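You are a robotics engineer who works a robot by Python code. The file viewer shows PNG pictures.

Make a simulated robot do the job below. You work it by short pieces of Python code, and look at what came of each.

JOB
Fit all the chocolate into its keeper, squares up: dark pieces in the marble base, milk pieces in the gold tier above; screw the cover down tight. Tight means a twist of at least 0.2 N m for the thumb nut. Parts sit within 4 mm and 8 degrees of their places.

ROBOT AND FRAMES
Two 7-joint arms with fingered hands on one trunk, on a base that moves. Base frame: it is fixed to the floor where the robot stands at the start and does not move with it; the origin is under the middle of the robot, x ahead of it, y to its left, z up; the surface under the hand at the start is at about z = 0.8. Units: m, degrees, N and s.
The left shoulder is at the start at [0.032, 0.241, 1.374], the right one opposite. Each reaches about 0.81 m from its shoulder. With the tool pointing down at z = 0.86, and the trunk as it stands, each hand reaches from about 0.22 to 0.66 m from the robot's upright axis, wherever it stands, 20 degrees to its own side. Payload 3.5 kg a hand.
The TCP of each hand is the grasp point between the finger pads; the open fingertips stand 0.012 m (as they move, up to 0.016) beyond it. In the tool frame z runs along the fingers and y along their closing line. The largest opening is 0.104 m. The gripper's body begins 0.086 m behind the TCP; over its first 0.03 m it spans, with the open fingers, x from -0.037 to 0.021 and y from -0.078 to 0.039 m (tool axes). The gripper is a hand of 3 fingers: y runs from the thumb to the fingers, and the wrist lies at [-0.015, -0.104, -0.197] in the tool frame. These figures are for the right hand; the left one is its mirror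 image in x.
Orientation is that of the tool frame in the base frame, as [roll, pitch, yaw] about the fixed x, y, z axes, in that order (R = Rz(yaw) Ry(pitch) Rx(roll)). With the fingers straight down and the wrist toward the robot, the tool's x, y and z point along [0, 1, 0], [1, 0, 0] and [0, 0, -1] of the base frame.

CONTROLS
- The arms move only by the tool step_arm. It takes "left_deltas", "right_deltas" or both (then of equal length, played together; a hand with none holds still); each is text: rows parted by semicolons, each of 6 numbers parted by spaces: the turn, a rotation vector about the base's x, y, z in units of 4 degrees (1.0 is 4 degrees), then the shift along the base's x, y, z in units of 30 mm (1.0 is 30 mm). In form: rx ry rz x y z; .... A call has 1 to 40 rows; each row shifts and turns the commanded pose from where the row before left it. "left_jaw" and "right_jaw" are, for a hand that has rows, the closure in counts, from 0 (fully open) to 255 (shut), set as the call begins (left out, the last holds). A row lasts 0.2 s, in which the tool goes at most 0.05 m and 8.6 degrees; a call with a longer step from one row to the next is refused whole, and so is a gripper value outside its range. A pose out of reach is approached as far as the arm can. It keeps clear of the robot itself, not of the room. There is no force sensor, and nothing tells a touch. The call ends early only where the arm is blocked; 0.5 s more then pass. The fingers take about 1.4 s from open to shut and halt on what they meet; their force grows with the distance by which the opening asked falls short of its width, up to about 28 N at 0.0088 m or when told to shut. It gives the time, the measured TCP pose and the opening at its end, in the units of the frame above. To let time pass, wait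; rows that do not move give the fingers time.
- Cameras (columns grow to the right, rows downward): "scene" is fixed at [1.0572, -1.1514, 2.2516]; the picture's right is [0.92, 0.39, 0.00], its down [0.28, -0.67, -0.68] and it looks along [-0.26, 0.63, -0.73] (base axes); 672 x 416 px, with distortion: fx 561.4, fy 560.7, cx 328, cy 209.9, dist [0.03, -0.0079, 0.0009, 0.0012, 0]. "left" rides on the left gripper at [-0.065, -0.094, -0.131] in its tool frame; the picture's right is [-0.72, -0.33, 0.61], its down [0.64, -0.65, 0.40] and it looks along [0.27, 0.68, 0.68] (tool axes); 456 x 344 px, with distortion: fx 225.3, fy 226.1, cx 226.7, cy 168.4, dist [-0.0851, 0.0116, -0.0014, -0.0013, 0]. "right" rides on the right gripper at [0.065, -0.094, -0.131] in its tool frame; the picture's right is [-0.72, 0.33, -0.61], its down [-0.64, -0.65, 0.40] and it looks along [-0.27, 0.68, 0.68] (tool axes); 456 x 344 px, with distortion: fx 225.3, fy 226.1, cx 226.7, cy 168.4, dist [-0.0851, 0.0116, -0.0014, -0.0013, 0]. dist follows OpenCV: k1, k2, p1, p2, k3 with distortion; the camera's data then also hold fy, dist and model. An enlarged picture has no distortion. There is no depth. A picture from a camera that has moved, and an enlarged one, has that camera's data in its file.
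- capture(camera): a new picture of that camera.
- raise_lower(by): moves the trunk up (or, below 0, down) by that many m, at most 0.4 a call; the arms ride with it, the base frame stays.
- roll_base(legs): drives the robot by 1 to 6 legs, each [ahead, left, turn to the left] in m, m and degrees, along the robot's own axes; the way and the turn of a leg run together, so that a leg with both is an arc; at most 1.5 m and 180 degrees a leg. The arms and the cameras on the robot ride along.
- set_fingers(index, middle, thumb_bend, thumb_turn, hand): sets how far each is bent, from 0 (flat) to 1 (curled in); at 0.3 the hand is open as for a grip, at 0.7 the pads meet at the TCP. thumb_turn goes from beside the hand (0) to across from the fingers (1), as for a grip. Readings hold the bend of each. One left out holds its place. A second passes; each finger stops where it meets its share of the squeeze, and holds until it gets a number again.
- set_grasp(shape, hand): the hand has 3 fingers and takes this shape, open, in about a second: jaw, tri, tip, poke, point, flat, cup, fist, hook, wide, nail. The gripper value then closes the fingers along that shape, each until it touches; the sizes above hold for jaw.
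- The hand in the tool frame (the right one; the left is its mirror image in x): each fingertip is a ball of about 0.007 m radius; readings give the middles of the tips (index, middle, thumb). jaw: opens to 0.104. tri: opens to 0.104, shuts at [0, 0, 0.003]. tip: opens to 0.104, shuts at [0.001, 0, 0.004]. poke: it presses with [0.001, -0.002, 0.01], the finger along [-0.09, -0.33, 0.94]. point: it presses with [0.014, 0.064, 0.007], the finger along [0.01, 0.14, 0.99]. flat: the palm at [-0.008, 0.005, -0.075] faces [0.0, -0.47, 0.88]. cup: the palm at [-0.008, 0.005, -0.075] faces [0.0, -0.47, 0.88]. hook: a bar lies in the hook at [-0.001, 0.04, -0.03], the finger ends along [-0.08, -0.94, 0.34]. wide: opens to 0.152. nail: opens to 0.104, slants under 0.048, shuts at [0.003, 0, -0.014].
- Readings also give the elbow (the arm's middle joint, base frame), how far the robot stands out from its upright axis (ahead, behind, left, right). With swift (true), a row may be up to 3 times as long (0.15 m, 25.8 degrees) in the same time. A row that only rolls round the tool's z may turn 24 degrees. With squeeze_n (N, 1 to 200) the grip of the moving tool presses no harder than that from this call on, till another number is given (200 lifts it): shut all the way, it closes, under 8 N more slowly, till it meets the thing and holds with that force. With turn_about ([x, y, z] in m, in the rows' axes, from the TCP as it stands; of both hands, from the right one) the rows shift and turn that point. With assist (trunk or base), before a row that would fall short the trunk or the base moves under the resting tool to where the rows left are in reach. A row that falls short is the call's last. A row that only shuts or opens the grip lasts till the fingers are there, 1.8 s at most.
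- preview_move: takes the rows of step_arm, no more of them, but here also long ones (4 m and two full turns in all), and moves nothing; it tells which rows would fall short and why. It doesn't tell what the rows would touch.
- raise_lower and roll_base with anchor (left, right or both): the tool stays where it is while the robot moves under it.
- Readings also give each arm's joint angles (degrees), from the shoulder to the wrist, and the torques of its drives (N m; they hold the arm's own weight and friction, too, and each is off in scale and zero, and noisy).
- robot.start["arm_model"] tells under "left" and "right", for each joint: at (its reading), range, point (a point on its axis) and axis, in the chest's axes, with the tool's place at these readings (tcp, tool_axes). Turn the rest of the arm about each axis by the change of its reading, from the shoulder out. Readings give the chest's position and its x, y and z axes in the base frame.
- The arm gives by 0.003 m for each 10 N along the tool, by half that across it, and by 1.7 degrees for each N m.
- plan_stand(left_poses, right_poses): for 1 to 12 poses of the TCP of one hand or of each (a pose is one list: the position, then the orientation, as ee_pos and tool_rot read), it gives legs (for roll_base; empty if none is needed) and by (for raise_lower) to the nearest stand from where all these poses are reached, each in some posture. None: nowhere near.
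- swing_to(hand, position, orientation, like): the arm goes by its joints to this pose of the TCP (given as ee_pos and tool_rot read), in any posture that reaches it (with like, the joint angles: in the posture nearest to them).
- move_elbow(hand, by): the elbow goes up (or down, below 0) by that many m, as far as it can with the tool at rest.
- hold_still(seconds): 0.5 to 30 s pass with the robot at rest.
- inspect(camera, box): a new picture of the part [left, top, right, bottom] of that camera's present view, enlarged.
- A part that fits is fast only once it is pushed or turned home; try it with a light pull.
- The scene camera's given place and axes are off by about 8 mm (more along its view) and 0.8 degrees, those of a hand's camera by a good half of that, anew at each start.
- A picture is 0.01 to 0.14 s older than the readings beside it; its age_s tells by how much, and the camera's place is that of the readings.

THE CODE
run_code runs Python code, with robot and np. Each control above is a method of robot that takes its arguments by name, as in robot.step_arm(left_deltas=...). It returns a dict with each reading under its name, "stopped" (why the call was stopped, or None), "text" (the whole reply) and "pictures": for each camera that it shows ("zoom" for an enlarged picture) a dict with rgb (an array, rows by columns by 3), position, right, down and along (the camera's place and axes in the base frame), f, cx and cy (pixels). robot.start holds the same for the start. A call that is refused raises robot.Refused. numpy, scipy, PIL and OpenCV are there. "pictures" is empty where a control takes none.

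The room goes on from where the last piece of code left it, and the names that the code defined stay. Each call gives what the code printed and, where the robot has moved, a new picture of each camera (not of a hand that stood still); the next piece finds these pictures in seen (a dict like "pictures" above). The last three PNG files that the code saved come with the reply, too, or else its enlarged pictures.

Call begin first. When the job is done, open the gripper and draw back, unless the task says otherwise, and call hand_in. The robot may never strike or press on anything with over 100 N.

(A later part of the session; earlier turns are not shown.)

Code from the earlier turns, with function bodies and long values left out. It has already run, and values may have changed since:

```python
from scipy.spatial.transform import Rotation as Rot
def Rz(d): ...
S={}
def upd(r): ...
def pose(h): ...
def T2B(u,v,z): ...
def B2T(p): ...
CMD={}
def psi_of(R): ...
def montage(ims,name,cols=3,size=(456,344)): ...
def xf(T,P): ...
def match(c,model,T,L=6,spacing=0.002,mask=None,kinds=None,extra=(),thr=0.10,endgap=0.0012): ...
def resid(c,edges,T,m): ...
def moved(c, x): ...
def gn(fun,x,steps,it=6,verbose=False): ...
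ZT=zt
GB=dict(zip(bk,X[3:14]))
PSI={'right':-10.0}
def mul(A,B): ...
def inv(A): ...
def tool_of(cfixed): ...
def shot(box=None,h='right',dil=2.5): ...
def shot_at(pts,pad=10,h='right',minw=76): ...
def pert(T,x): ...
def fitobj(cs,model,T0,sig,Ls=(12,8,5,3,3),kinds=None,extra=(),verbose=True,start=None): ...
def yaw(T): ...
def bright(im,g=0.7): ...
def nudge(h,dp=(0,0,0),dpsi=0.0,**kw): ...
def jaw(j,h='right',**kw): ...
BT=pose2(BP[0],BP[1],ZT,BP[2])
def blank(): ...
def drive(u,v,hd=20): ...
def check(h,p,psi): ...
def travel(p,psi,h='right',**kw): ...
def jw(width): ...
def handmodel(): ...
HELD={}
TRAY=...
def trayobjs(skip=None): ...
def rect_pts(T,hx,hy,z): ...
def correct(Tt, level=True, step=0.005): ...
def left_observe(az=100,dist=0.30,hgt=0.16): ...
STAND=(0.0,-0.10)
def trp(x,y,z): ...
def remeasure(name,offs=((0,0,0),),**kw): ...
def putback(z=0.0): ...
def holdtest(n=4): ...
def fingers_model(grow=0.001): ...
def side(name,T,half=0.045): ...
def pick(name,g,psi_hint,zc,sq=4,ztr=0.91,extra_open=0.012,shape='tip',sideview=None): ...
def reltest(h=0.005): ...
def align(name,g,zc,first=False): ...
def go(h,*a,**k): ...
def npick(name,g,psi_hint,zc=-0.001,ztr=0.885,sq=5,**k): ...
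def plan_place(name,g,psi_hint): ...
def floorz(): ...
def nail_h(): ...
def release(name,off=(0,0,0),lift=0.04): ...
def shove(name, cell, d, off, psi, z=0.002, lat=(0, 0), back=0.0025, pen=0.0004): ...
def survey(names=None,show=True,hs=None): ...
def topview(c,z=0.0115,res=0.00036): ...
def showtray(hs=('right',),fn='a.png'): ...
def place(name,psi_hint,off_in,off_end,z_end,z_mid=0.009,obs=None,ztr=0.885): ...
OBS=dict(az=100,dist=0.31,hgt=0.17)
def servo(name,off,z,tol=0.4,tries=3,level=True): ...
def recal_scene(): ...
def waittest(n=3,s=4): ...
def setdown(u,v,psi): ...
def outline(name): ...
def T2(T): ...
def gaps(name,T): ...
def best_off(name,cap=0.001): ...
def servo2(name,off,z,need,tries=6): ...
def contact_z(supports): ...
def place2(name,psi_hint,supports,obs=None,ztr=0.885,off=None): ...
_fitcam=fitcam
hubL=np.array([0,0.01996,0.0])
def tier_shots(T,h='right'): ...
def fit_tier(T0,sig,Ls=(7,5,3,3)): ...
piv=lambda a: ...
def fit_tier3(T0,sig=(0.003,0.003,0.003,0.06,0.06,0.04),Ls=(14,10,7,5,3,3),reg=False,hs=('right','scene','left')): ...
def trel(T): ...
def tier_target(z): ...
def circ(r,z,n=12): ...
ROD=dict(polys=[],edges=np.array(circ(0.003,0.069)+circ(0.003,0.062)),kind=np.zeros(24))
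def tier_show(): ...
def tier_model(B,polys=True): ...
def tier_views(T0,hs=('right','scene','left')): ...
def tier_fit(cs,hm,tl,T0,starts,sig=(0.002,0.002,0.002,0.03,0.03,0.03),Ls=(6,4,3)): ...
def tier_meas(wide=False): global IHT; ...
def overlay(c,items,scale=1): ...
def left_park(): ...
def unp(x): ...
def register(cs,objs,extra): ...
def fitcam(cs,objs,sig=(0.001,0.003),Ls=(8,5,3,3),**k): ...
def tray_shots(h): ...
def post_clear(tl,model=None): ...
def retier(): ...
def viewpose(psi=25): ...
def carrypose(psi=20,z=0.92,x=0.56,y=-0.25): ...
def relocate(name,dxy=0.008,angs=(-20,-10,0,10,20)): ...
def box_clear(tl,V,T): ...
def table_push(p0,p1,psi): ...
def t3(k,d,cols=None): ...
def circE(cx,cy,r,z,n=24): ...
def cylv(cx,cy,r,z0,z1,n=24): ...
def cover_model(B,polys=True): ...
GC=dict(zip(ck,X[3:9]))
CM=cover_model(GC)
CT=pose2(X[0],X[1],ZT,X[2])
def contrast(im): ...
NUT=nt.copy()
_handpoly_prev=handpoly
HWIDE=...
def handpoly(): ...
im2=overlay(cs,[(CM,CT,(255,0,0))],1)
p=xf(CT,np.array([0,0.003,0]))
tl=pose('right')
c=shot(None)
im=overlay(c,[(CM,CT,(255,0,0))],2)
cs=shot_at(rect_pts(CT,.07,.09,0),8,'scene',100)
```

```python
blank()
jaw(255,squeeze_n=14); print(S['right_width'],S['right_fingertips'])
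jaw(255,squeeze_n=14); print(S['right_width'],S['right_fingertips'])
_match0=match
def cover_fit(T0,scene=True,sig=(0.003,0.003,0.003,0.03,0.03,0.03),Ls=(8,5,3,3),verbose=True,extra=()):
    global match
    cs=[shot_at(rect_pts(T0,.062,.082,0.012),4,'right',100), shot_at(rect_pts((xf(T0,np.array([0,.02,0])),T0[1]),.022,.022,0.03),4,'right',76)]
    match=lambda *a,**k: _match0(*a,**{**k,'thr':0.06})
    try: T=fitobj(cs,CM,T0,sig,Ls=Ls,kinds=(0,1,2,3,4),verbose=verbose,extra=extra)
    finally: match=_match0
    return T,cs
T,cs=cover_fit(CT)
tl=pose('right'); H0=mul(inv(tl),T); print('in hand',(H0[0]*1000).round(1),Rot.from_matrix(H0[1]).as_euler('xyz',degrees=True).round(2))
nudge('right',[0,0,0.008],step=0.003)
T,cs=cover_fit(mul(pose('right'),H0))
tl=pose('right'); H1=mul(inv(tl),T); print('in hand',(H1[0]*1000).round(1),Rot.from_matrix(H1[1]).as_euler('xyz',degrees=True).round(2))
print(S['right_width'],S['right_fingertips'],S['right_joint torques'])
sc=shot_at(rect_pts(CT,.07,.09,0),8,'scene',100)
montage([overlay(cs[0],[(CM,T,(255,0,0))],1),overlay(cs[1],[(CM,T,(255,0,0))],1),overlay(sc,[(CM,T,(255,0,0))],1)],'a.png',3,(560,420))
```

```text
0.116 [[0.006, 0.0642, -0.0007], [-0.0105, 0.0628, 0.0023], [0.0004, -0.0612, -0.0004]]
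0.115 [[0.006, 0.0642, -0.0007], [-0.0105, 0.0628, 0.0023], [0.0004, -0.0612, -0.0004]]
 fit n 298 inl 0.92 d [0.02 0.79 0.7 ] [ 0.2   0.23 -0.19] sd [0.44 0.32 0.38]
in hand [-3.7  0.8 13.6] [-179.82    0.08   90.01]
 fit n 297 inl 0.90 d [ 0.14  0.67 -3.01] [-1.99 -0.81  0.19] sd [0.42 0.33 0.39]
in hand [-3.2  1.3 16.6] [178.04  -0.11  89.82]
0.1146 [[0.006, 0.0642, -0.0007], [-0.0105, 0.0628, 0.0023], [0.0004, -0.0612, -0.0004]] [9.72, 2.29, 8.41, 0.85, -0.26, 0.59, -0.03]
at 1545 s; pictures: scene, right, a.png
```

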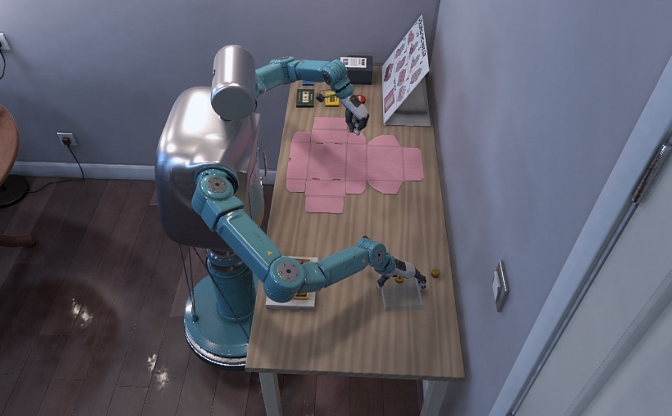

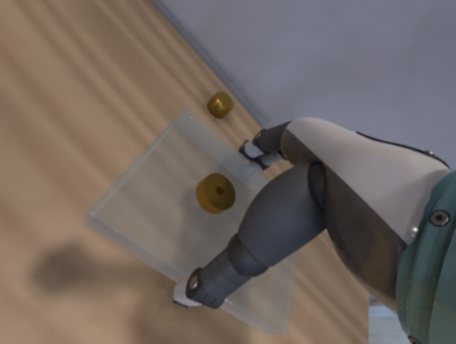

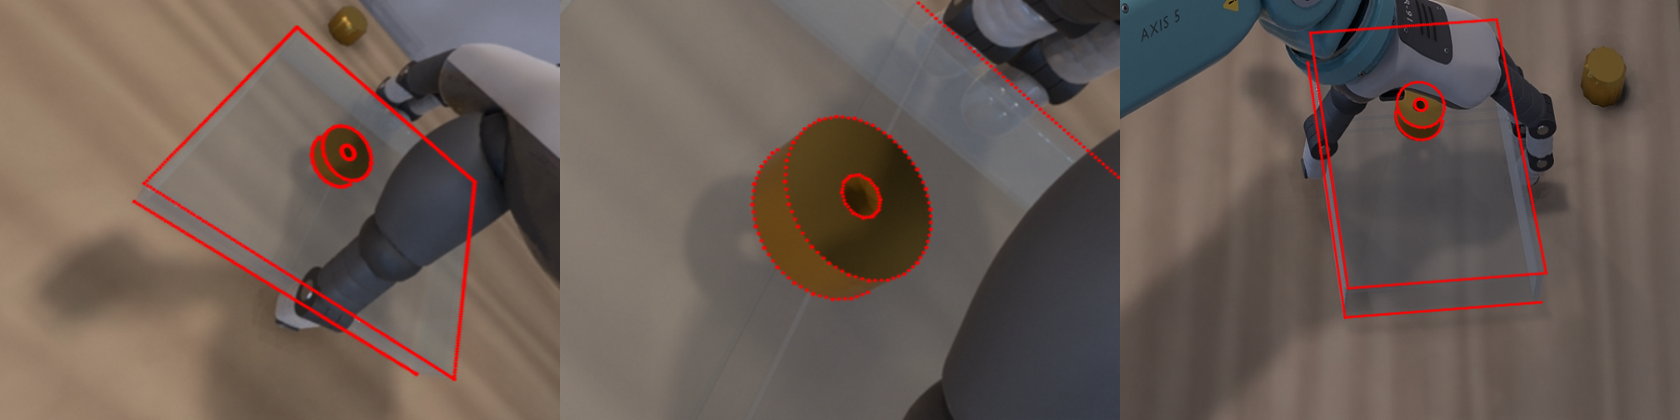

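```python
blank()
def inhand(H,verbose=False,**k):
    T,cs=cover_fit(mul(pose('right'),H),verbose=verbose,**k)
    tl=pose('right'); H1=mul(inv(tl),T); print('t %.0f in hand'%S['clock'],(H1[0]*1000).round(1),Rot.from_matrix(H1[1]@Rot.from_euler('xyz',[180,0,90],degrees=True).as_matrix().T).as_rotvec(degrees=True).round(2),'q %.2f'%fitobj.q,'z %.1f'%((T[0][2]-ZT)*1000),S['right_width'])
    inhand.cs=cs; inhand.T=T
    return H1
H1=inhand(H1)
upd(robot.hold_still(seconds=3)); H1=inhand(H1)
nudge('right',[0,0,0.005],step=0.003); H1=inhand(H1)
upd(robot.hold_still(seconds=3)); H1=inhand(H1)
print(S['right_fingertips'])
```

```text
t 1545 in hand [-3.3  1.3 16.6] [ 0.09 -2.16 -0.16] q 0.91 z 5.5 0.1146
t 1548 in hand [-2.9  0.8 16.9] [-0.16 -1.18 -0.15] q 0.91 z 5.2 0.1143
t 1548 in hand [-3.6  0.8 16.5] [-0.15 -1.05 -0.23] q 0.91 z 10.1 0.1143
t 1552 in hand [-3.6  1.1 16.6] [-0.16 -0.83  0.1 ] q 0.93 z 10.3 0.1142
[[0.0053, 0.0629, -0.0001], [-0.0109, 0.0614, 0.0032], [0.0007, -0.0632, -0.0015]]
at 1551 s; pictures: scene, right
```

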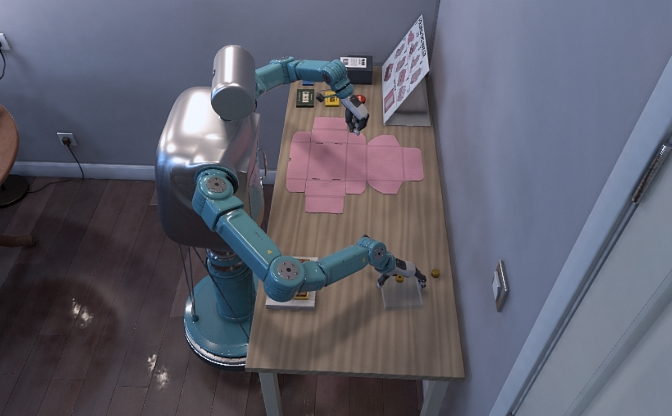

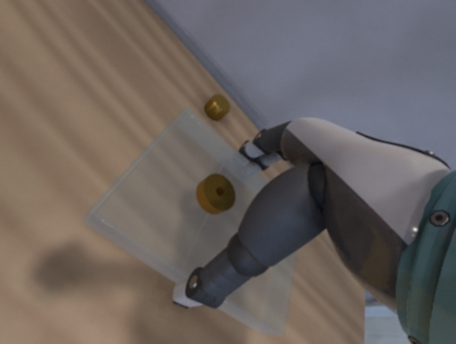

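```python
blank()
nudge('right',[0,0,0.03],step=0.008); H1=inhand(H1)
p=CMD['right'][0]; pt=B2T(p); print(pt)
travel(T2B(pt[0]-0.06,pt[1]+0.01,0.915),22,step=0.012,ang=3); H1=inhand(H1)
print(B2T(S['right_elbow']))
drive(*STAND); H1=inhand(H1)
print(B2T(pose('right')[0]),B2T(S['right_elbow']),PSI, psi_of(CMD['right'][1]))
```

```text
t 1553 in hand [-3.9 -0.6 15.4] [-0.2  -0.65  0.06] q 0.94 z 40.7 0.1142
[ 0.76113427 -0.42411804  0.85639602]
t 1555 in hand [-4.1 -1.  15.7] [-0.05 -0.96  0.03] q 0.93 z 100.6 0.1138
[ 0.40865624 -0.63794123  1.1237    ]
drive None [ 0.002 -0.102 19.8  ]
t 1557 in hand [-3.9  1.2 15. ] [-0.04 -0.8  -0.44] q 0.90 z 99.3 0.1135
[ 0.55231475 -0.35405489  0.9137    ] [ 0.26233884 -0.58032292  1.1248    ] {'right': 22, 'left': 20.0} 22.000000000000007
at 1557 s; pictures: scene, right, left
```

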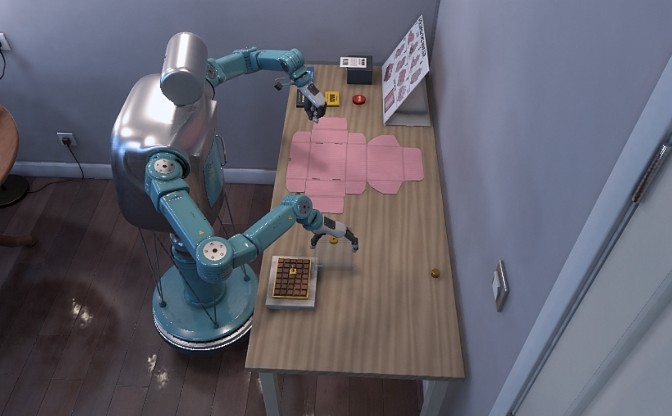

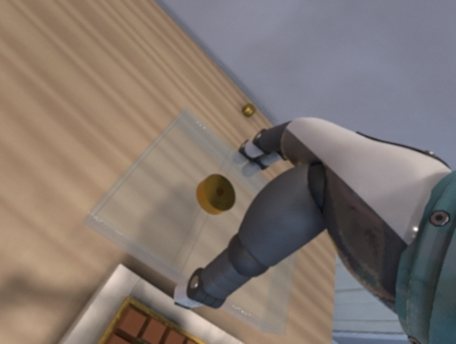

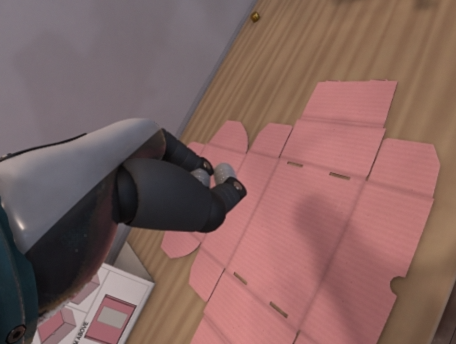

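```python
blank()
def inhand(H,verbose=False,**k):
    T,cs=cover_fit(mul(pose('right'),H),verbose=verbose,**k)
    tl=tool_of(cs[0]); H1=mul(inv(tl),T); print('t %.0f in hand'%S['clock'],(H1[0]*1000).round(1),Rot.from_matrix(H1[1]@Rot.from_euler('xyz',[180,0,90],degrees=True).as_matrix().T).as_rotvec(degrees=True).round(2),'q %.2f'%fitobj.q,'z %.1f'%((T[0][2]-ZT)*1000),S['right_width'])
    inhand.cs=cs; inhand.T=T
    return H1
H1=inhand(H1)
left_observe(**OBS)
def cover_target(z): return (np.array([BT[0][0],BT[0][1],ZT+z]),Rz(yaw(BT)))
Tt=mul(cover_target(0.088),inv(H1))
print(Tt[0],pose('right')[0],psi_of(Tt[1]))
print(check('right',Tt[0],20))
go('right',Tt[0]+[0,0,0.008],Tt[1],step=0.012,ang=3,quiet=True); go('right',Tt[0],Tt[1],step=0.006,quiet=True); PSI['right']=psi_of(Tt[1])
H1=inhand(H1)
T=inhand.T
print(trel(T).round(2))
cl=shot(None,'left'); cr=shot(None); sc=shot_at(rect_pts(BT,.085,.11,0.04),8,'scene',100)
montage([overlay(cr,[(CM,T,(255,0,0))],1),overlay(cl,[(CM,T,(255,0,0))],1),sc['rgb']],'a.png',3,(560,420))
```

```text
t 1557 in hand [-4.2  0.5 15.9] [ 0.   -0.76 -0.66] q 0.90 z 99.3 0.1135
[ 0.54502311 -0.24461276  0.90336013] [ 0.64   -0.1439  0.9135] 19.40261851045545
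every row is in reach
right fingertips at the last pose, as now bent (base frame): [[0.602, -0.218, 0.904], [0.607, -0.234, 0.901], [0.486, -0.267, 0.905]]
t 1564 in hand [-4.   0.4 16.1] [ 0.06 -0.97 -0.03] q 0.92 z 88.7 0.1131
[ 1.1  -0.97 88.64 -0.15  0.15 -0.65]
at 1564 s; pictures: scene, right, left, a.png
```

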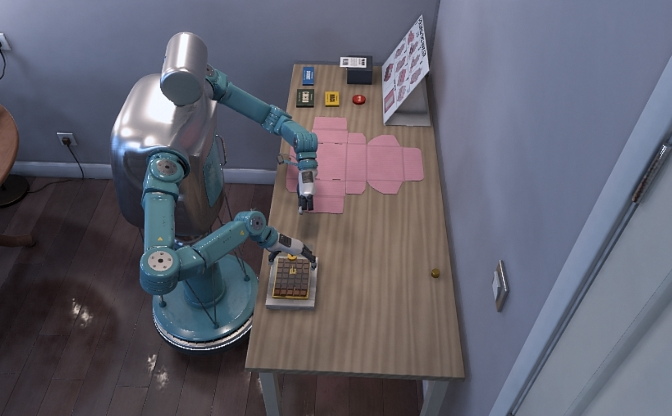

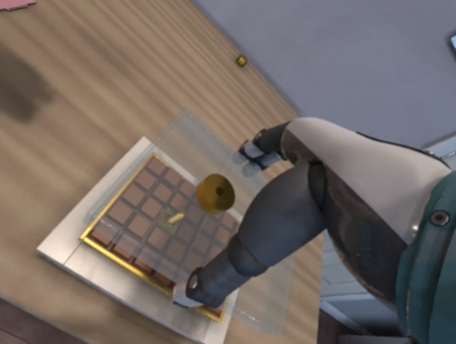

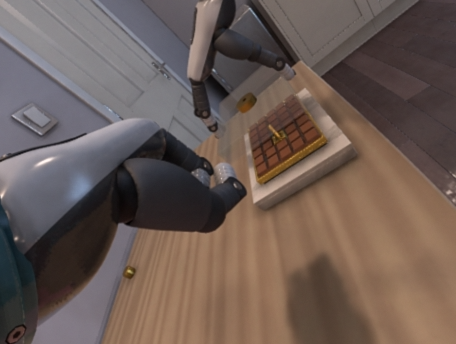

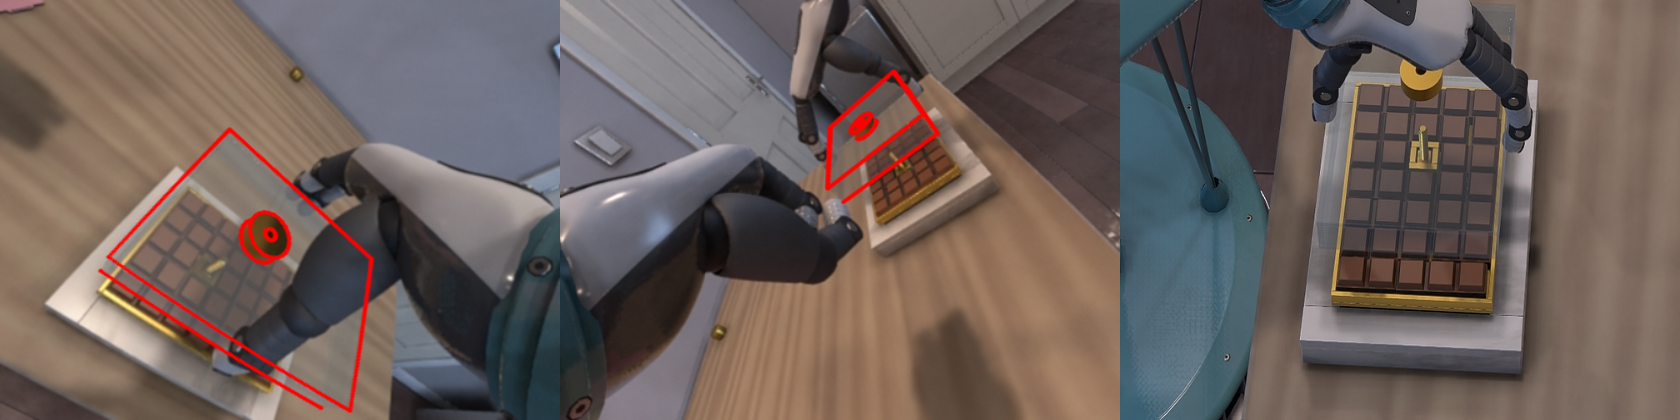

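```python
blank()
print(TRAY['kinds'],[(len(o[0]['edges']),o[2]) for o in TRAY['static']],TRAY['placed'],hubL,trel(TRAY['T']).round(2))
print(ROD.keys(), np.array(ROD['edges']).reshape(-1,3).min(0),np.array(ROD['edges']).reshape(-1,3).max(0))
```

```text
(0, 1, 2, 4, 5, 6, 8) [(28, (0,))] ['mJ', 'mT', 'mB', 'mZ', 'mP', 'mA', 'mS', 'mI'] [0.      0.01996 0.     ] [-0.17  0.36 30.    0.   -0.   -0.07]
dict_keys(['polys', 'edges', 'kind', 'PL']) [-0.003   0.0169  0.062 ] [0.003  0.0229 0.069 ]
at 1564 s; pictures: none, as the robot has not moved
```

```python
blank()
def boss_pts(T): return rect_pts((xf(T,np.array([0,.02,0])),T[1]),.02,.02,0.03)
def cover_meas(T0,hs=('right','left','scene'),show=True,sig=(0.002,0.002,0.002,0.02,0.02,0.02)):
    global match
    hm=handmodel(); tl=pose('right'); cs=[]; X={}; views=[]
    bossocc=(dict(polys=[CM['polys'][1]]),T0)
    for h in hs:
        ex=[bossocc]+([(hm,tl)] if h!='right' else [])
        sh=tray_shots(h)
        if h=='scene': x=_fitcam(sh,trayobjs(),sig=(0.0003,0.0002),extra=ex,verbose=False,Ls=(3,3))
        else: x=register(sh,trayobjs(),ex)
        X[h]=x; q=_fitcam.__dict__.get('q',getattr(fitcam,'q',0))
        pts=np.vstack([boss_pts(T0),xf(BT,np.array([[0,.02,.045],[0,.02,.07]]))])
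        a=shot_at(rect_pts(T0,.062,.082,0.012),4,h,112 if h=='scene' else 100); b=shot_at(pts,3,h,112 if h=='scene' else 76)
        a=moved(a,x); b=moved(b,x); a['info']=h[0]; b['info']=h[0]+'b'
        cs+= [a,b] if h!='scene' else [b]; views.append(b)
        if h=='right': tlm=tool_of(a)
    match=lambda *a,**k: _match0(*a,**{**k,'thr':0.06})
    try:
        x=np.zeros(6); sg=np.array(sig)
        for L in (8,5,3,3):
            T=pert(T0,x); MM=[]
            for c in cs:
                kinds=(2,3,4) if (L>5 or c['cam']!='right') else (0,1,2,3,4)
                m=match(c,CM,T,L=L if c['cam']=='right' else max(3,int(L*0.7)),mask=c.get('mask'),kinds=kinds,spacing=0.0015,extra=[(hm,tl)] if c['cam']!='right' else [])
                if m is not None and len(m['idx']): MM.append((c,m))
            def fun(x):
                T=pert(T0,x); r=np.concatenate([resid(c,CM['edges'],T,m)*m['w'] for c,m in MM]); return np.r_[r,2*x/sg],len(r)
            gn.c=max(0.7,L/4); x=gn(fun,x,np.array([1e-5]*3+[1e-4]*3),it=2)
    finally: match=_match0
    T=pert(T0,x)
    print('cover',trel(T).round(2),' '.join('%s:%d/%.2f'%(c['info'],m['tot'],(np.abs(resid(c,CM['edges'],T,m))<1).sum()/m['tot']) for c,m in MM),'| cam',{h[0]:(X[h][:3]*1000).round(1).tolist() for h in X})
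    HELD['T']=T; HELD['tl']=tlm; cover_meas.cs=cs; cover_meas.views=views
    Hn=mul(inv(tlm),T); print('   in hand',(Hn[0]*1000).round(1),'bore top off',((xf(mul(inv(BT),T),np.array([0,.01996,GC['H']-0.003]))-[0,GB['py'],0])*1000).round(2))
    if show: montage([overlay(c,[(CM,T,(255,0,0)),(ROD,BT,(0,255,0))],1) for c in views],'a.png',len(views),(560,420))
    return T
T=cover_meas(T)
```

```text
cover [ 1.74 -0.91 88.09 -0.49  0.05 -0.83] r:198/0.88 rb:96/0.92 l:97/0.97 lb:97/0.97 sb:84/0.40 | cam {'r': [-0.1, -0.6, 0.2], 'l': [0.5, 0.3, 1.1], 's': [0.0, 0.0, -0.0]}
   in hand [-4.3  0.7 16.4] bore top off [  1.76  -0.73 109.04]
at 1564 s; pictures: a.png
```

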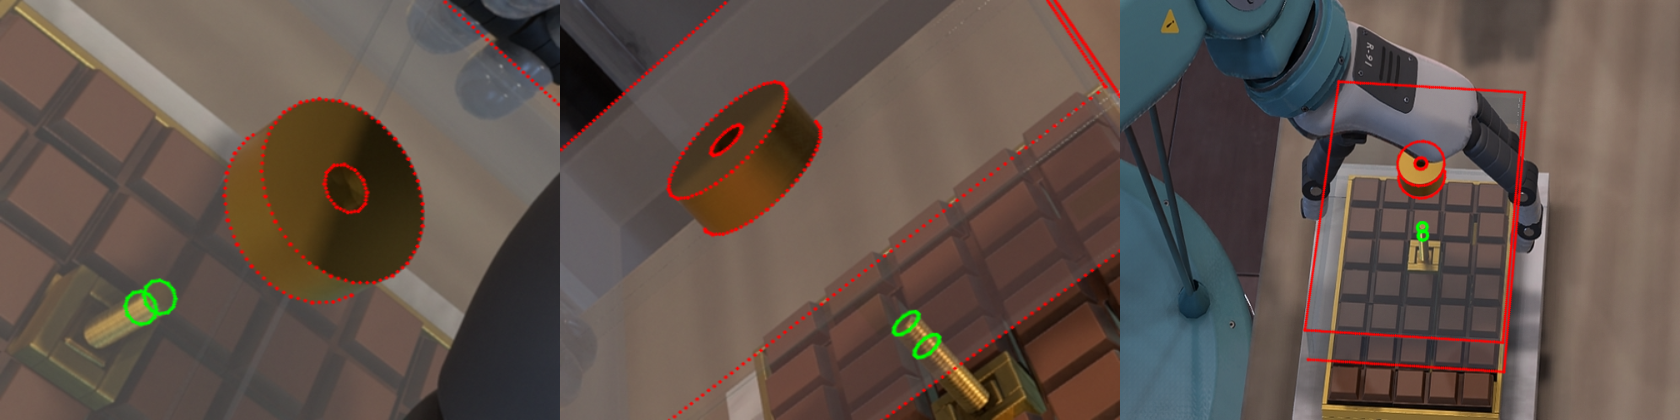

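```python
blank()
def cstep(z,show=False,step=0.005,level=True):
    Tt=cover_target(z); correct(Tt,level=level,step=step)
    return cover_meas(Tt,show=show)
T=cstep(0.068); T=cstep(0.056); T=cstep(0.052,show=True)
print(S['right_joint angles'],B2T(S['right_elbow']),S['right_joint torques'])
```

```text
cover [-1.01  0.47 68.7   0.41 -0.06 -0.42] r:201/0.92 rb:98/0.94 l:97/0.97 lb:97/0.98 sb:83/0.86 | cam {'r': [0.2, 0.6, 0.9], 'l': [0.4, 0.2, 1.1], 's': [0.0, 0.0, -0.0]}
   in hand [-4.1  0.6 16.4] bore top off [-1.03  0.32 89.64]
cover [ 0.55 -0.12 55.93 -0.1   0.14  0.22] r:199/0.87 rb:98/0.90 l:97/0.96 lb:97/0.99 sb:83/0.83 | cam {'r': [-1.2, -0.7, -0.6], 'l': [0.4, 0.2, 1.0], 's': [0.0, 0.0, -0.0]}
   in hand [-4.   0.5 16.3] bore top off [ 0.6  -0.09 76.87]
cover [-0.87  0.1  52.12 -0.08 -0.34  0.28] r:199/0.89 rb:99/0.90 l:97/0.97 lb:97/0.98 sb:83/0.82 | cam {'r': [-0.3, -0.7, -0.2], 'l': [0.5, 0.4, 1.1], 's': [0.0, 0.0, -0.0]}
   in hand [-4.   0.5 16.3] bore top off [-1.    0.12 73.06]
[69.8, 81.6, -83.9, 133.9, 35.9, -57.3, 68.0] [ 0.14204578 -0.63657254  1.138     ] [4.3, 3.88, 6.88, 0.73, -0.54, 0.48, 0.01]
at 1567 s; pictures: scene, right, a.png
```

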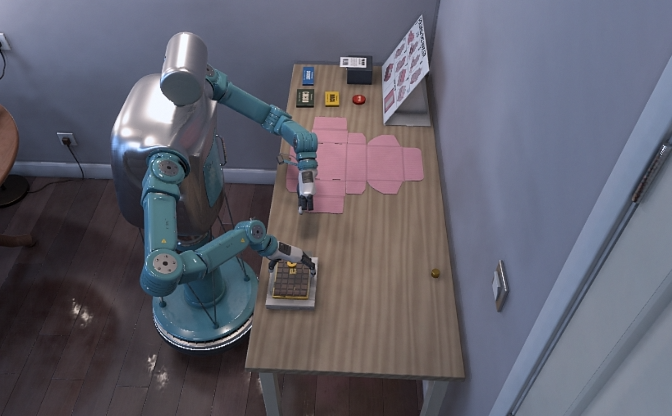

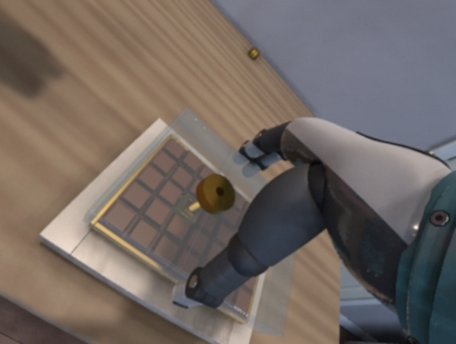

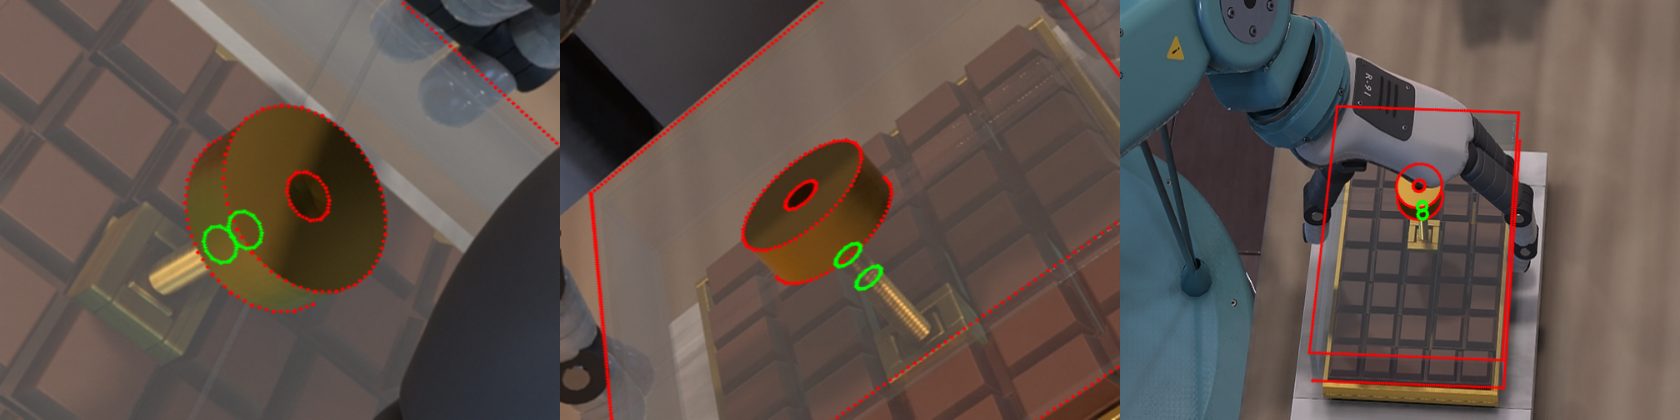

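```python
blank()
def cstep(z,g=0.5,show=False,step=0.003):
    T=HELD['T']; Tt=cover_target(z)
    rv=Rot.from_matrix(Tt[1]@T[1].T).as_rotvec()*g
    R=Rot.from_rotvec(rv).as_matrix()@T[1]
    b=np.array([0,.01996,0.015])
    cur=xf(T,b); tgt=xf(Tt,b); want=np.r_[cur[:2]+g*(tgt-cur)[:2],tgt[2]]
    Tn=(want-R@b,R)
    correct(Tn,level=True,step=step)
    return cover_meas(Tn,show=show)
T=cstep(0.051,0.55)
e=trel(T)
if np.hypot(e[0],e[1])<0.6:
    T=cstep(0.0465,0.4,show=True)
print(S['right_joint torques'])
```

```text
cover [ 0.49 -0.19 51.14 -0.08 -0.52  0.13] r:199/0.81 rb:98/0.92 l:97/0.97 lb:97/0.99 sb:81/0.81 | cam {'r': [-1.5, -0.5, 0.1], 'l': [0.4, 0.2, 1.1], 's': [0.0, 0.0, -0.0]}
   in hand [-4.   0.5 16.3] bore top off [ 0.3  -0.17 72.08]
cover [ 0.34  0.14 46.46 -0.06  0.12 -0.35] r:199/0.90 rb:99/0.93 l:97/0.98 lb:97/0.99 sb:81/0.90 | cam {'r': [-1.7, 0.2, 0.1], 'l': [0.4, 0.5, 1.0], 's': [0.0, 0.0, -0.0]}
   in hand [-4.   0.6 16.4] bore top off [ 0.38  0.16 67.4 ]
[4.16, 3.67, 6.74, 1.31, -0.52, 0.49, -0.04]
at 1569 s; pictures: scene, right, a.png
```

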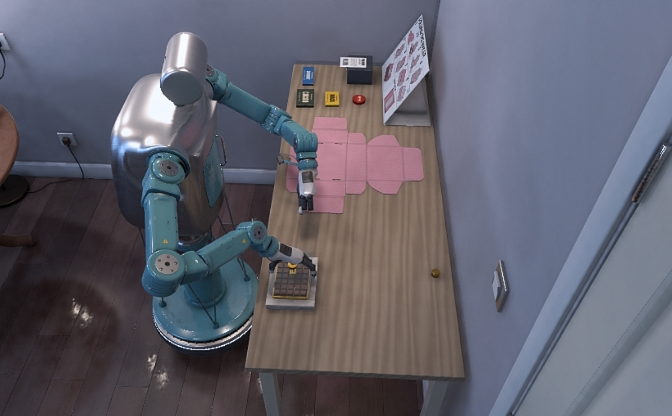

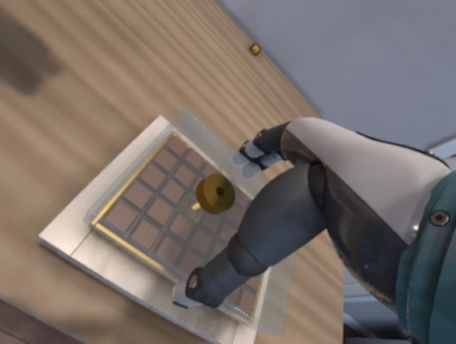

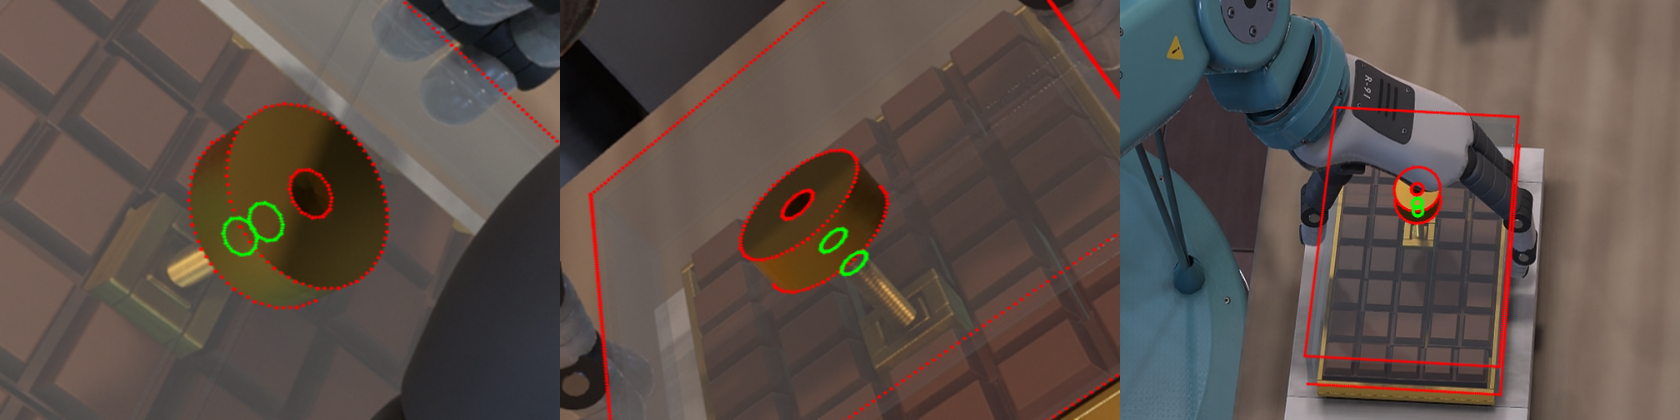

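```python
blank()
def inh(): return (mul(inv(HELD['tl']),HELD['T'])[0]*1000)
h0=inh()
for z in (0.042,0.0385,0.034,0.029):
    T=cstep(z,0.4,show=(z==0.029))
    if abs(inh()[2]-h0[2])>0.8 or abs(trel(T)[2]-z*1000)>1.2: print('STOP'); cover_meas(T); break
print(S['right_joint torques'])
```

```text
cover [ 0.    0.21 41.72  0.06  0.15  0.56] r:200/0.85 rb:98/0.94 l:97/0.98 lb:97/0.99 sb:81/0.88 | cam {'r': [0.9, 0.4, 0.2], 'l': [0.4, 0.3, 1.1], 's': [0.0, 0.0, -0.0]}
   in hand [-4.5  0.5 16.3] bore top off [ 0.06  0.19 62.66]
cover [-0.32  0.47 38.84 -0.02  0.14  0.35] r:200/0.90 rb:98/0.94 l:97/0.97 lb:97/0.98 sb:81/0.88 | cam {'r': [-0.8, 0.6, 0.9], 'l': [0.5, 0.4, 1.2], 's': [0.0, 0.0, -0.0]}
   in hand [-4.4  0.5 16.4] bore top off [-0.27  0.48 59.78]
cover [-0.19  0.31 33.87 -0.08  0.06 -0.1 ] r:200/0.85 rb:98/0.89 l:97/0.91 lb:97/0.90 sb:80/0.86 | cam {'r': [-0.0, -0.0, -0.4], 'l': [0.5, 0.4, 1.1], 's': [0.0, 0.0, -0.0]}
   in hand [-4.4  0.5 16.3] bore top off [-0.17  0.34 54.82]
cover [ 0.2   0.14 29.17 -0.17  0.03 -0.02] r:200/0.89 rb:99/0.89 l:97/0.86 lb:97/0.89 sb:81/0.85 | cam {'r': [0.7, -0.3, -0.9], 'l': [0.5, 0.4, 1.2], 's': [0.0, 0.0, -0.0]}
   in hand [-4.4  0.5 16.2] bore top off [ 0.21  0.2  50.11]
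[4.49, 3.66, 6.78, 1.02, -0.52, 0.43, -0.01]
at 1572 s; pictures: scene, right, a.png
```

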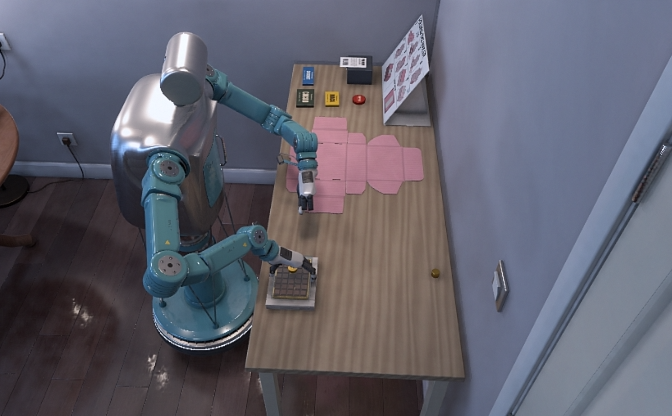

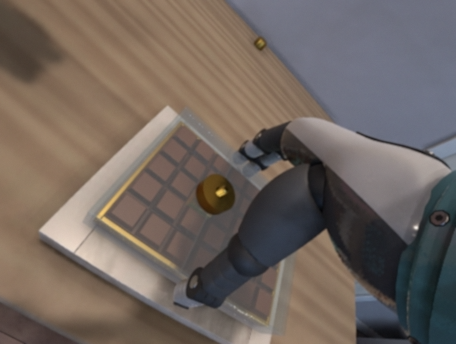

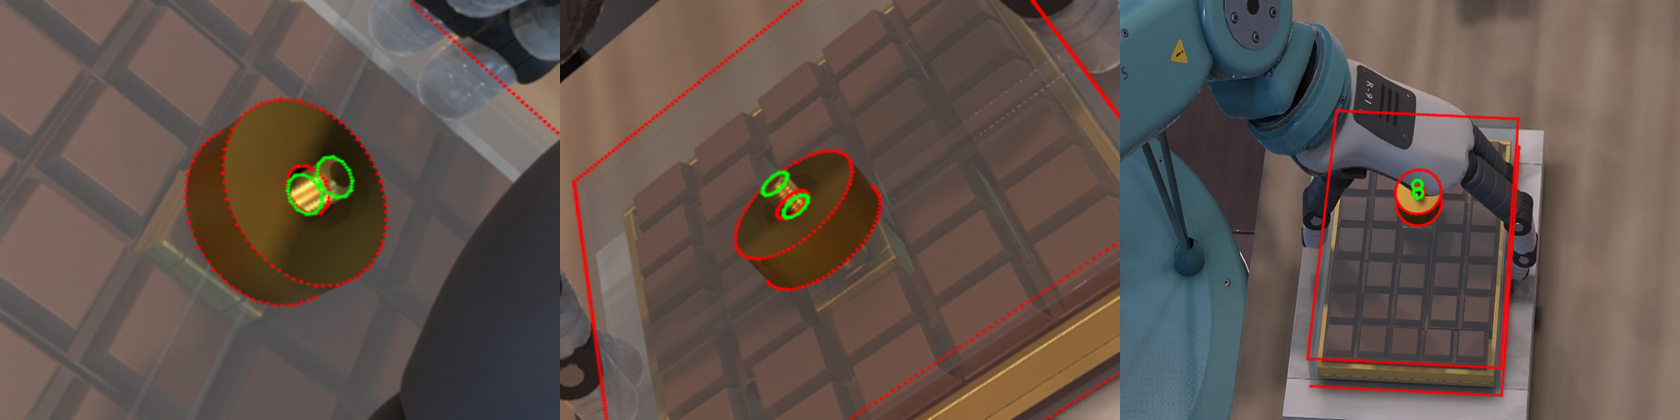

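```python
blank()
T=cstep(0.0262,0.4); T=cstep(0.0243,0.4,show=True)
print(S['right_joint torques'])
```

```text
cover [-0.07  0.26 25.53 -0.18  0.14 -0.11] r:200/0.83 rb:98/0.86 l:97/0.87 lb:97/0.92 sb:81/0.86 | cam {'r': [-0.6, -0.6, 0.4], 'l': [0.5, 0.4, 1.2], 's': [0.0, 0.0, 0.0]}
   in hand [-4.4  0.4 16.2] bore top off [-0.02  0.32 46.48]
cover [ 0.23 -0.35 25.27 -0.13  0.12 -0.16] r:200/0.83 rb:98/0.90 l:97/0.88 lb:97/0.90 sb:79/0.90 | cam {'r': [0.0, -0.5, 0.7], 'l': [0.5, 0.5, 1.2], 's': [0.0, 0.0, -0.0]}
   in hand [-4.3  0.4 16.1] bore top off [ 0.28 -0.3  46.21]
[4.09, 4.03, 6.15, 0.54, -0.46, 0.26, -0.01]
at 1573 s; pictures: scene, right, a.png
```

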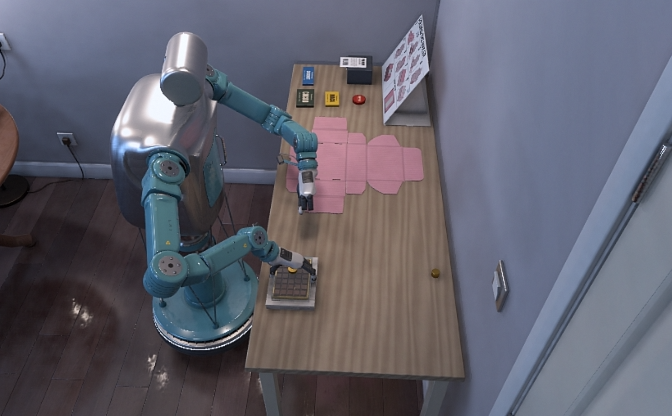

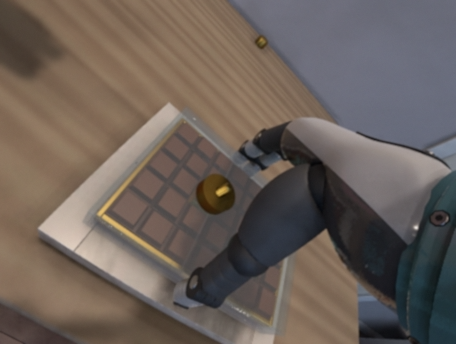

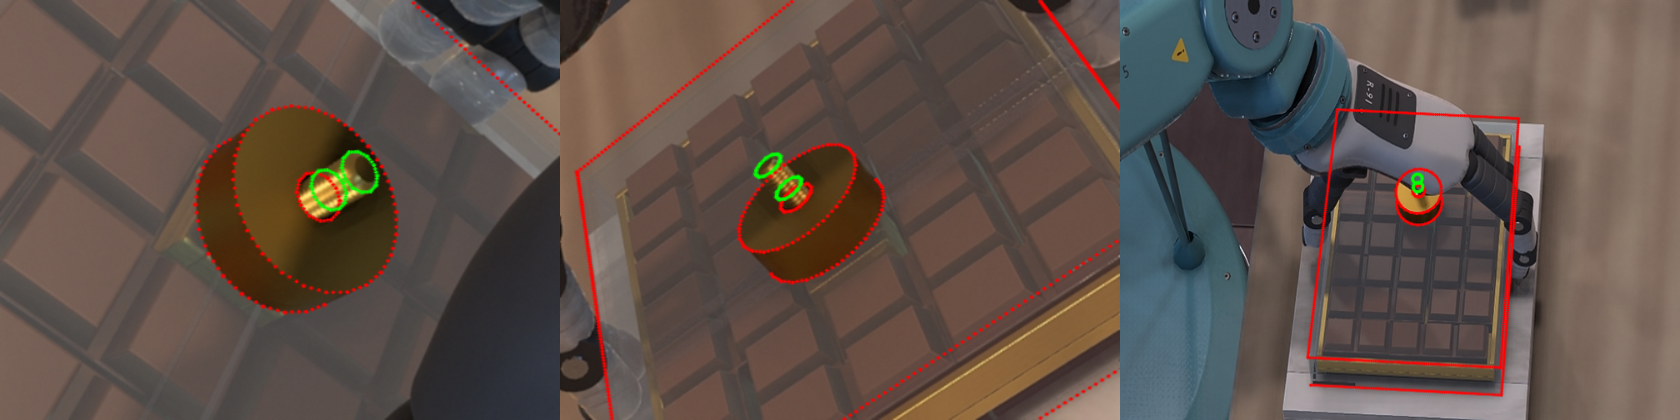

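```python
blank()
jaw(255,squeeze_n=4); jaw(52,squeeze_n=4); print(S['right_width']); jaw(35); print(S['right_width'],S['right_fingertips'])
nudge('right',[0,0,0.02],step=0.006)
T=cover_meas(cover_target(0.0252)); COV=T
nudge('right',[0,0,0.055],step=0.015)
```

```text
0.1224
0.1311 [[0.0059, 0.0715, -0.0053], [-0.0108, 0.0725, -0.0044], [0.0002, -0.0725, -0.0059]]
cover [-0.15 -0.61 25.25 -0.17  0.08 -0.21] r:200/0.81 rb:99/0.86 l:97/0.86 lb:97/0.94 sb:98/0.91 | cam {'r': [-0.1, -0.1, 0.2], 'l': [0.6, 0.4, 1.1], 's': [0.0, 0.0, -0.0]}
   in hand [-3.5  0.3 35.6] bore top off [-0.12 -0.54 46.19]
at 1578 s; pictures: scene, right, a.png
```

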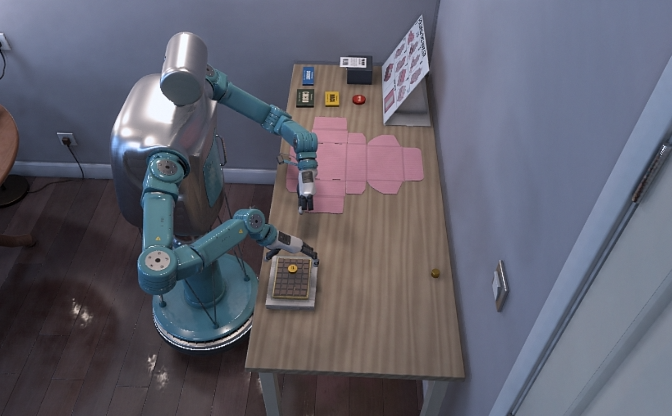

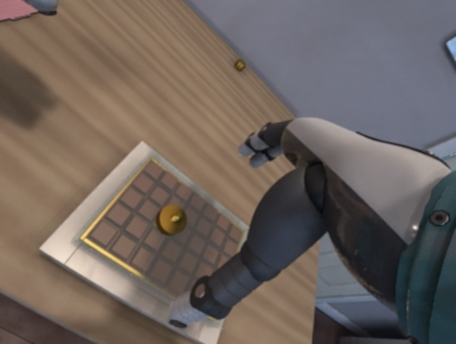

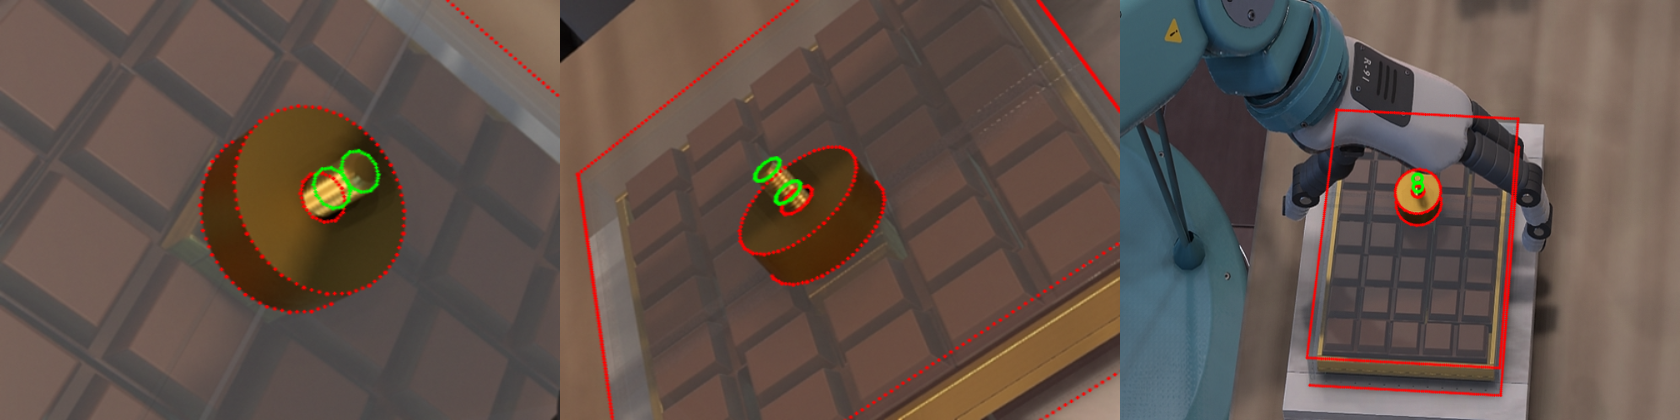

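```python
blank()
upd(robot.set_grasp(shape='tri',hand='right'))
for w in (0.05,0.034,0.023):
    jaw(jw(w),squeeze_n=10); print(w,jw(w),S['right_width'],S['right_fingertips'],S['right_bend'])
jaw(jw(0.05))
left_park()
print(NUT,B2T(NUT))
carrypose(20,0.92,0.56,-0.25)
drive(0.155,-0.125)
print(check('right',np.array([NUT[0],NUT[1],ZT+0.016]),20))
```

```text
0.05 130 0.0507 [[0.0088, 0.0332, 0.0038], [-0.0083, 0.032, 0.0042], [0.0005, -0.0336, 0.0028]] [0.5, 0.5, 0.51, 1.0]
0.034 169 0.0351 [[0.0086, 0.0242, 0.0042], [-0.0093, 0.0257, 0.0037], [0.0007, -0.0266, 0.0031]] [0.57, 0.56, 0.56, 1.0]
0.023 196 0.0236 [[0.0077, 0.0176, 0.004], [-0.0094, 0.0177, 0.0033], [-0.0005, -0.0203, 0.0032]] [0.62, 0.62, 0.61, 1.0]
[ 0.94509528 -0.0371995   0.81978043] [ 0.87537608 -0.35819772  0.81978043]
drive None [ 0.156 -0.124 19.9  ]
every row is in reach
right fingertips at the last pose, as now bent (base frame): [[0.973, -0.017, 0.81], [0.978, -0.034, 0.81], [0.913, -0.048, 0.811]]
at 1592 s; pictures: scene, right, left
```

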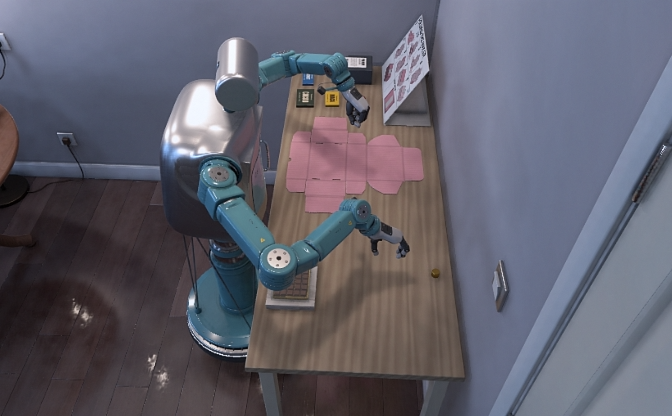

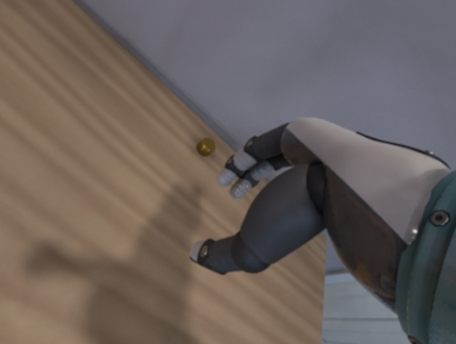

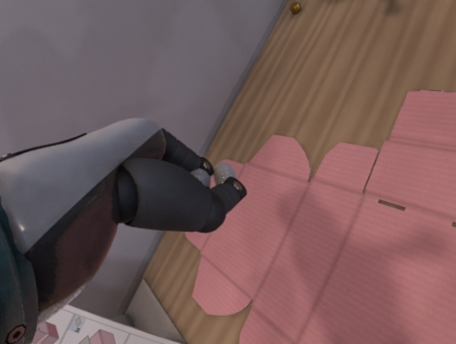

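```python
blank()
jaw(jw(0.040))
NV=[]
nu=B2T(NUT)
def nutshot(h='right',P=None):
    P=NUT if P is None else P
    return shot_at(np.array([P+[dx,dy,dz] for dx in(-.014,.014) for dy in(-.014,.014) for dz in(0.002,-.022)]),4,h,76 if h!='scene' else 112)
for du,dv,z,psi in [(-0.06,-0.03,0.07,20),(-0.05,0.01,0.035,40),(-0.03,-0.05,0.035,10),(0.0,0.0,0.05,20)]:
    travel(T2B(nu[0]+du,nu[1]+dv,ZT+z),psi,step=0.02,ang=5)
    NV.append(nutshot())
NV.append(nutshot('scene'))
montage([bright(c['rgb']) for c in NV],'a.png',3,(520,392))
```

```text
at 1599 s; pictures: scene, right, a.png
```

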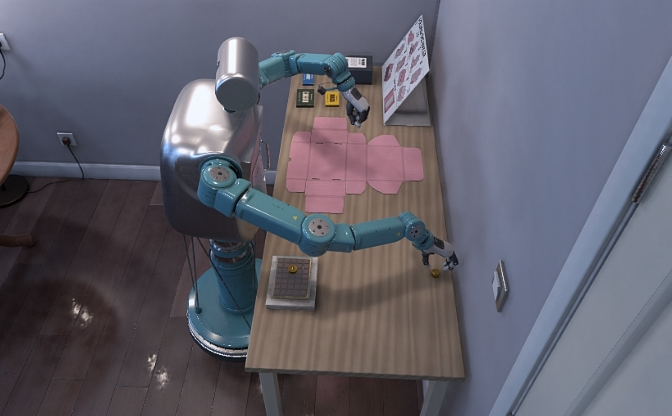

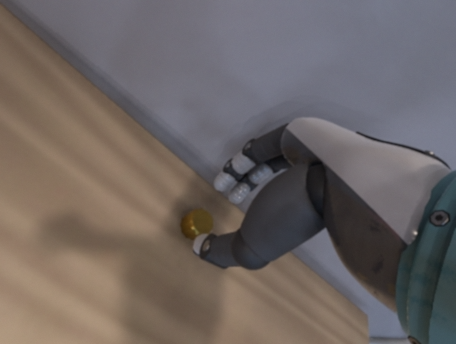

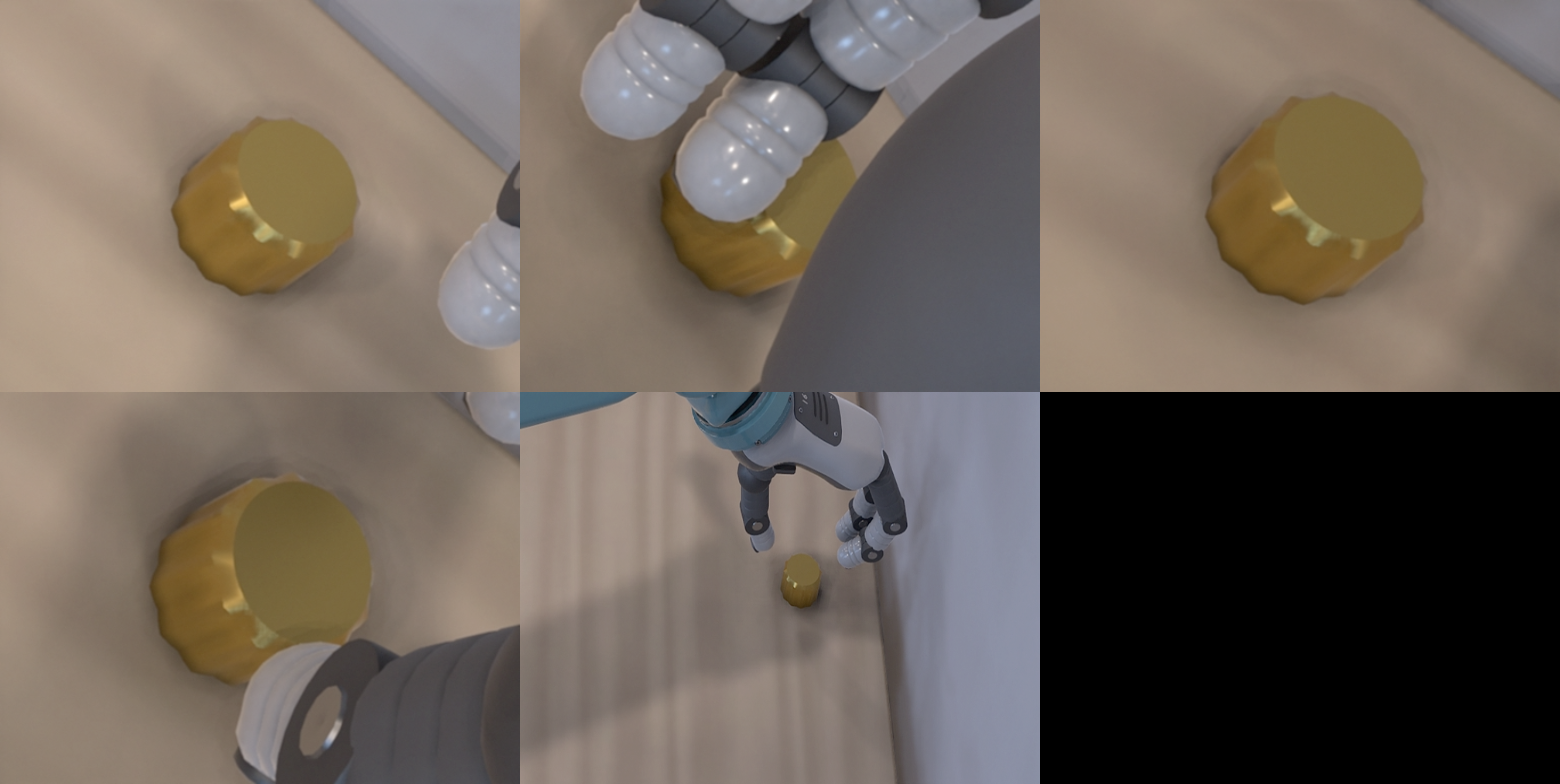

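```python
blank()
print([c['rgb'].shape for c in NV])
```

```text
[(347, 456, 3), (347, 456, 3), (347, 456, 3), (347, 456, 3), (416, 672, 3)]
at 1599 s; pictures: none, as the robot has not moved
```

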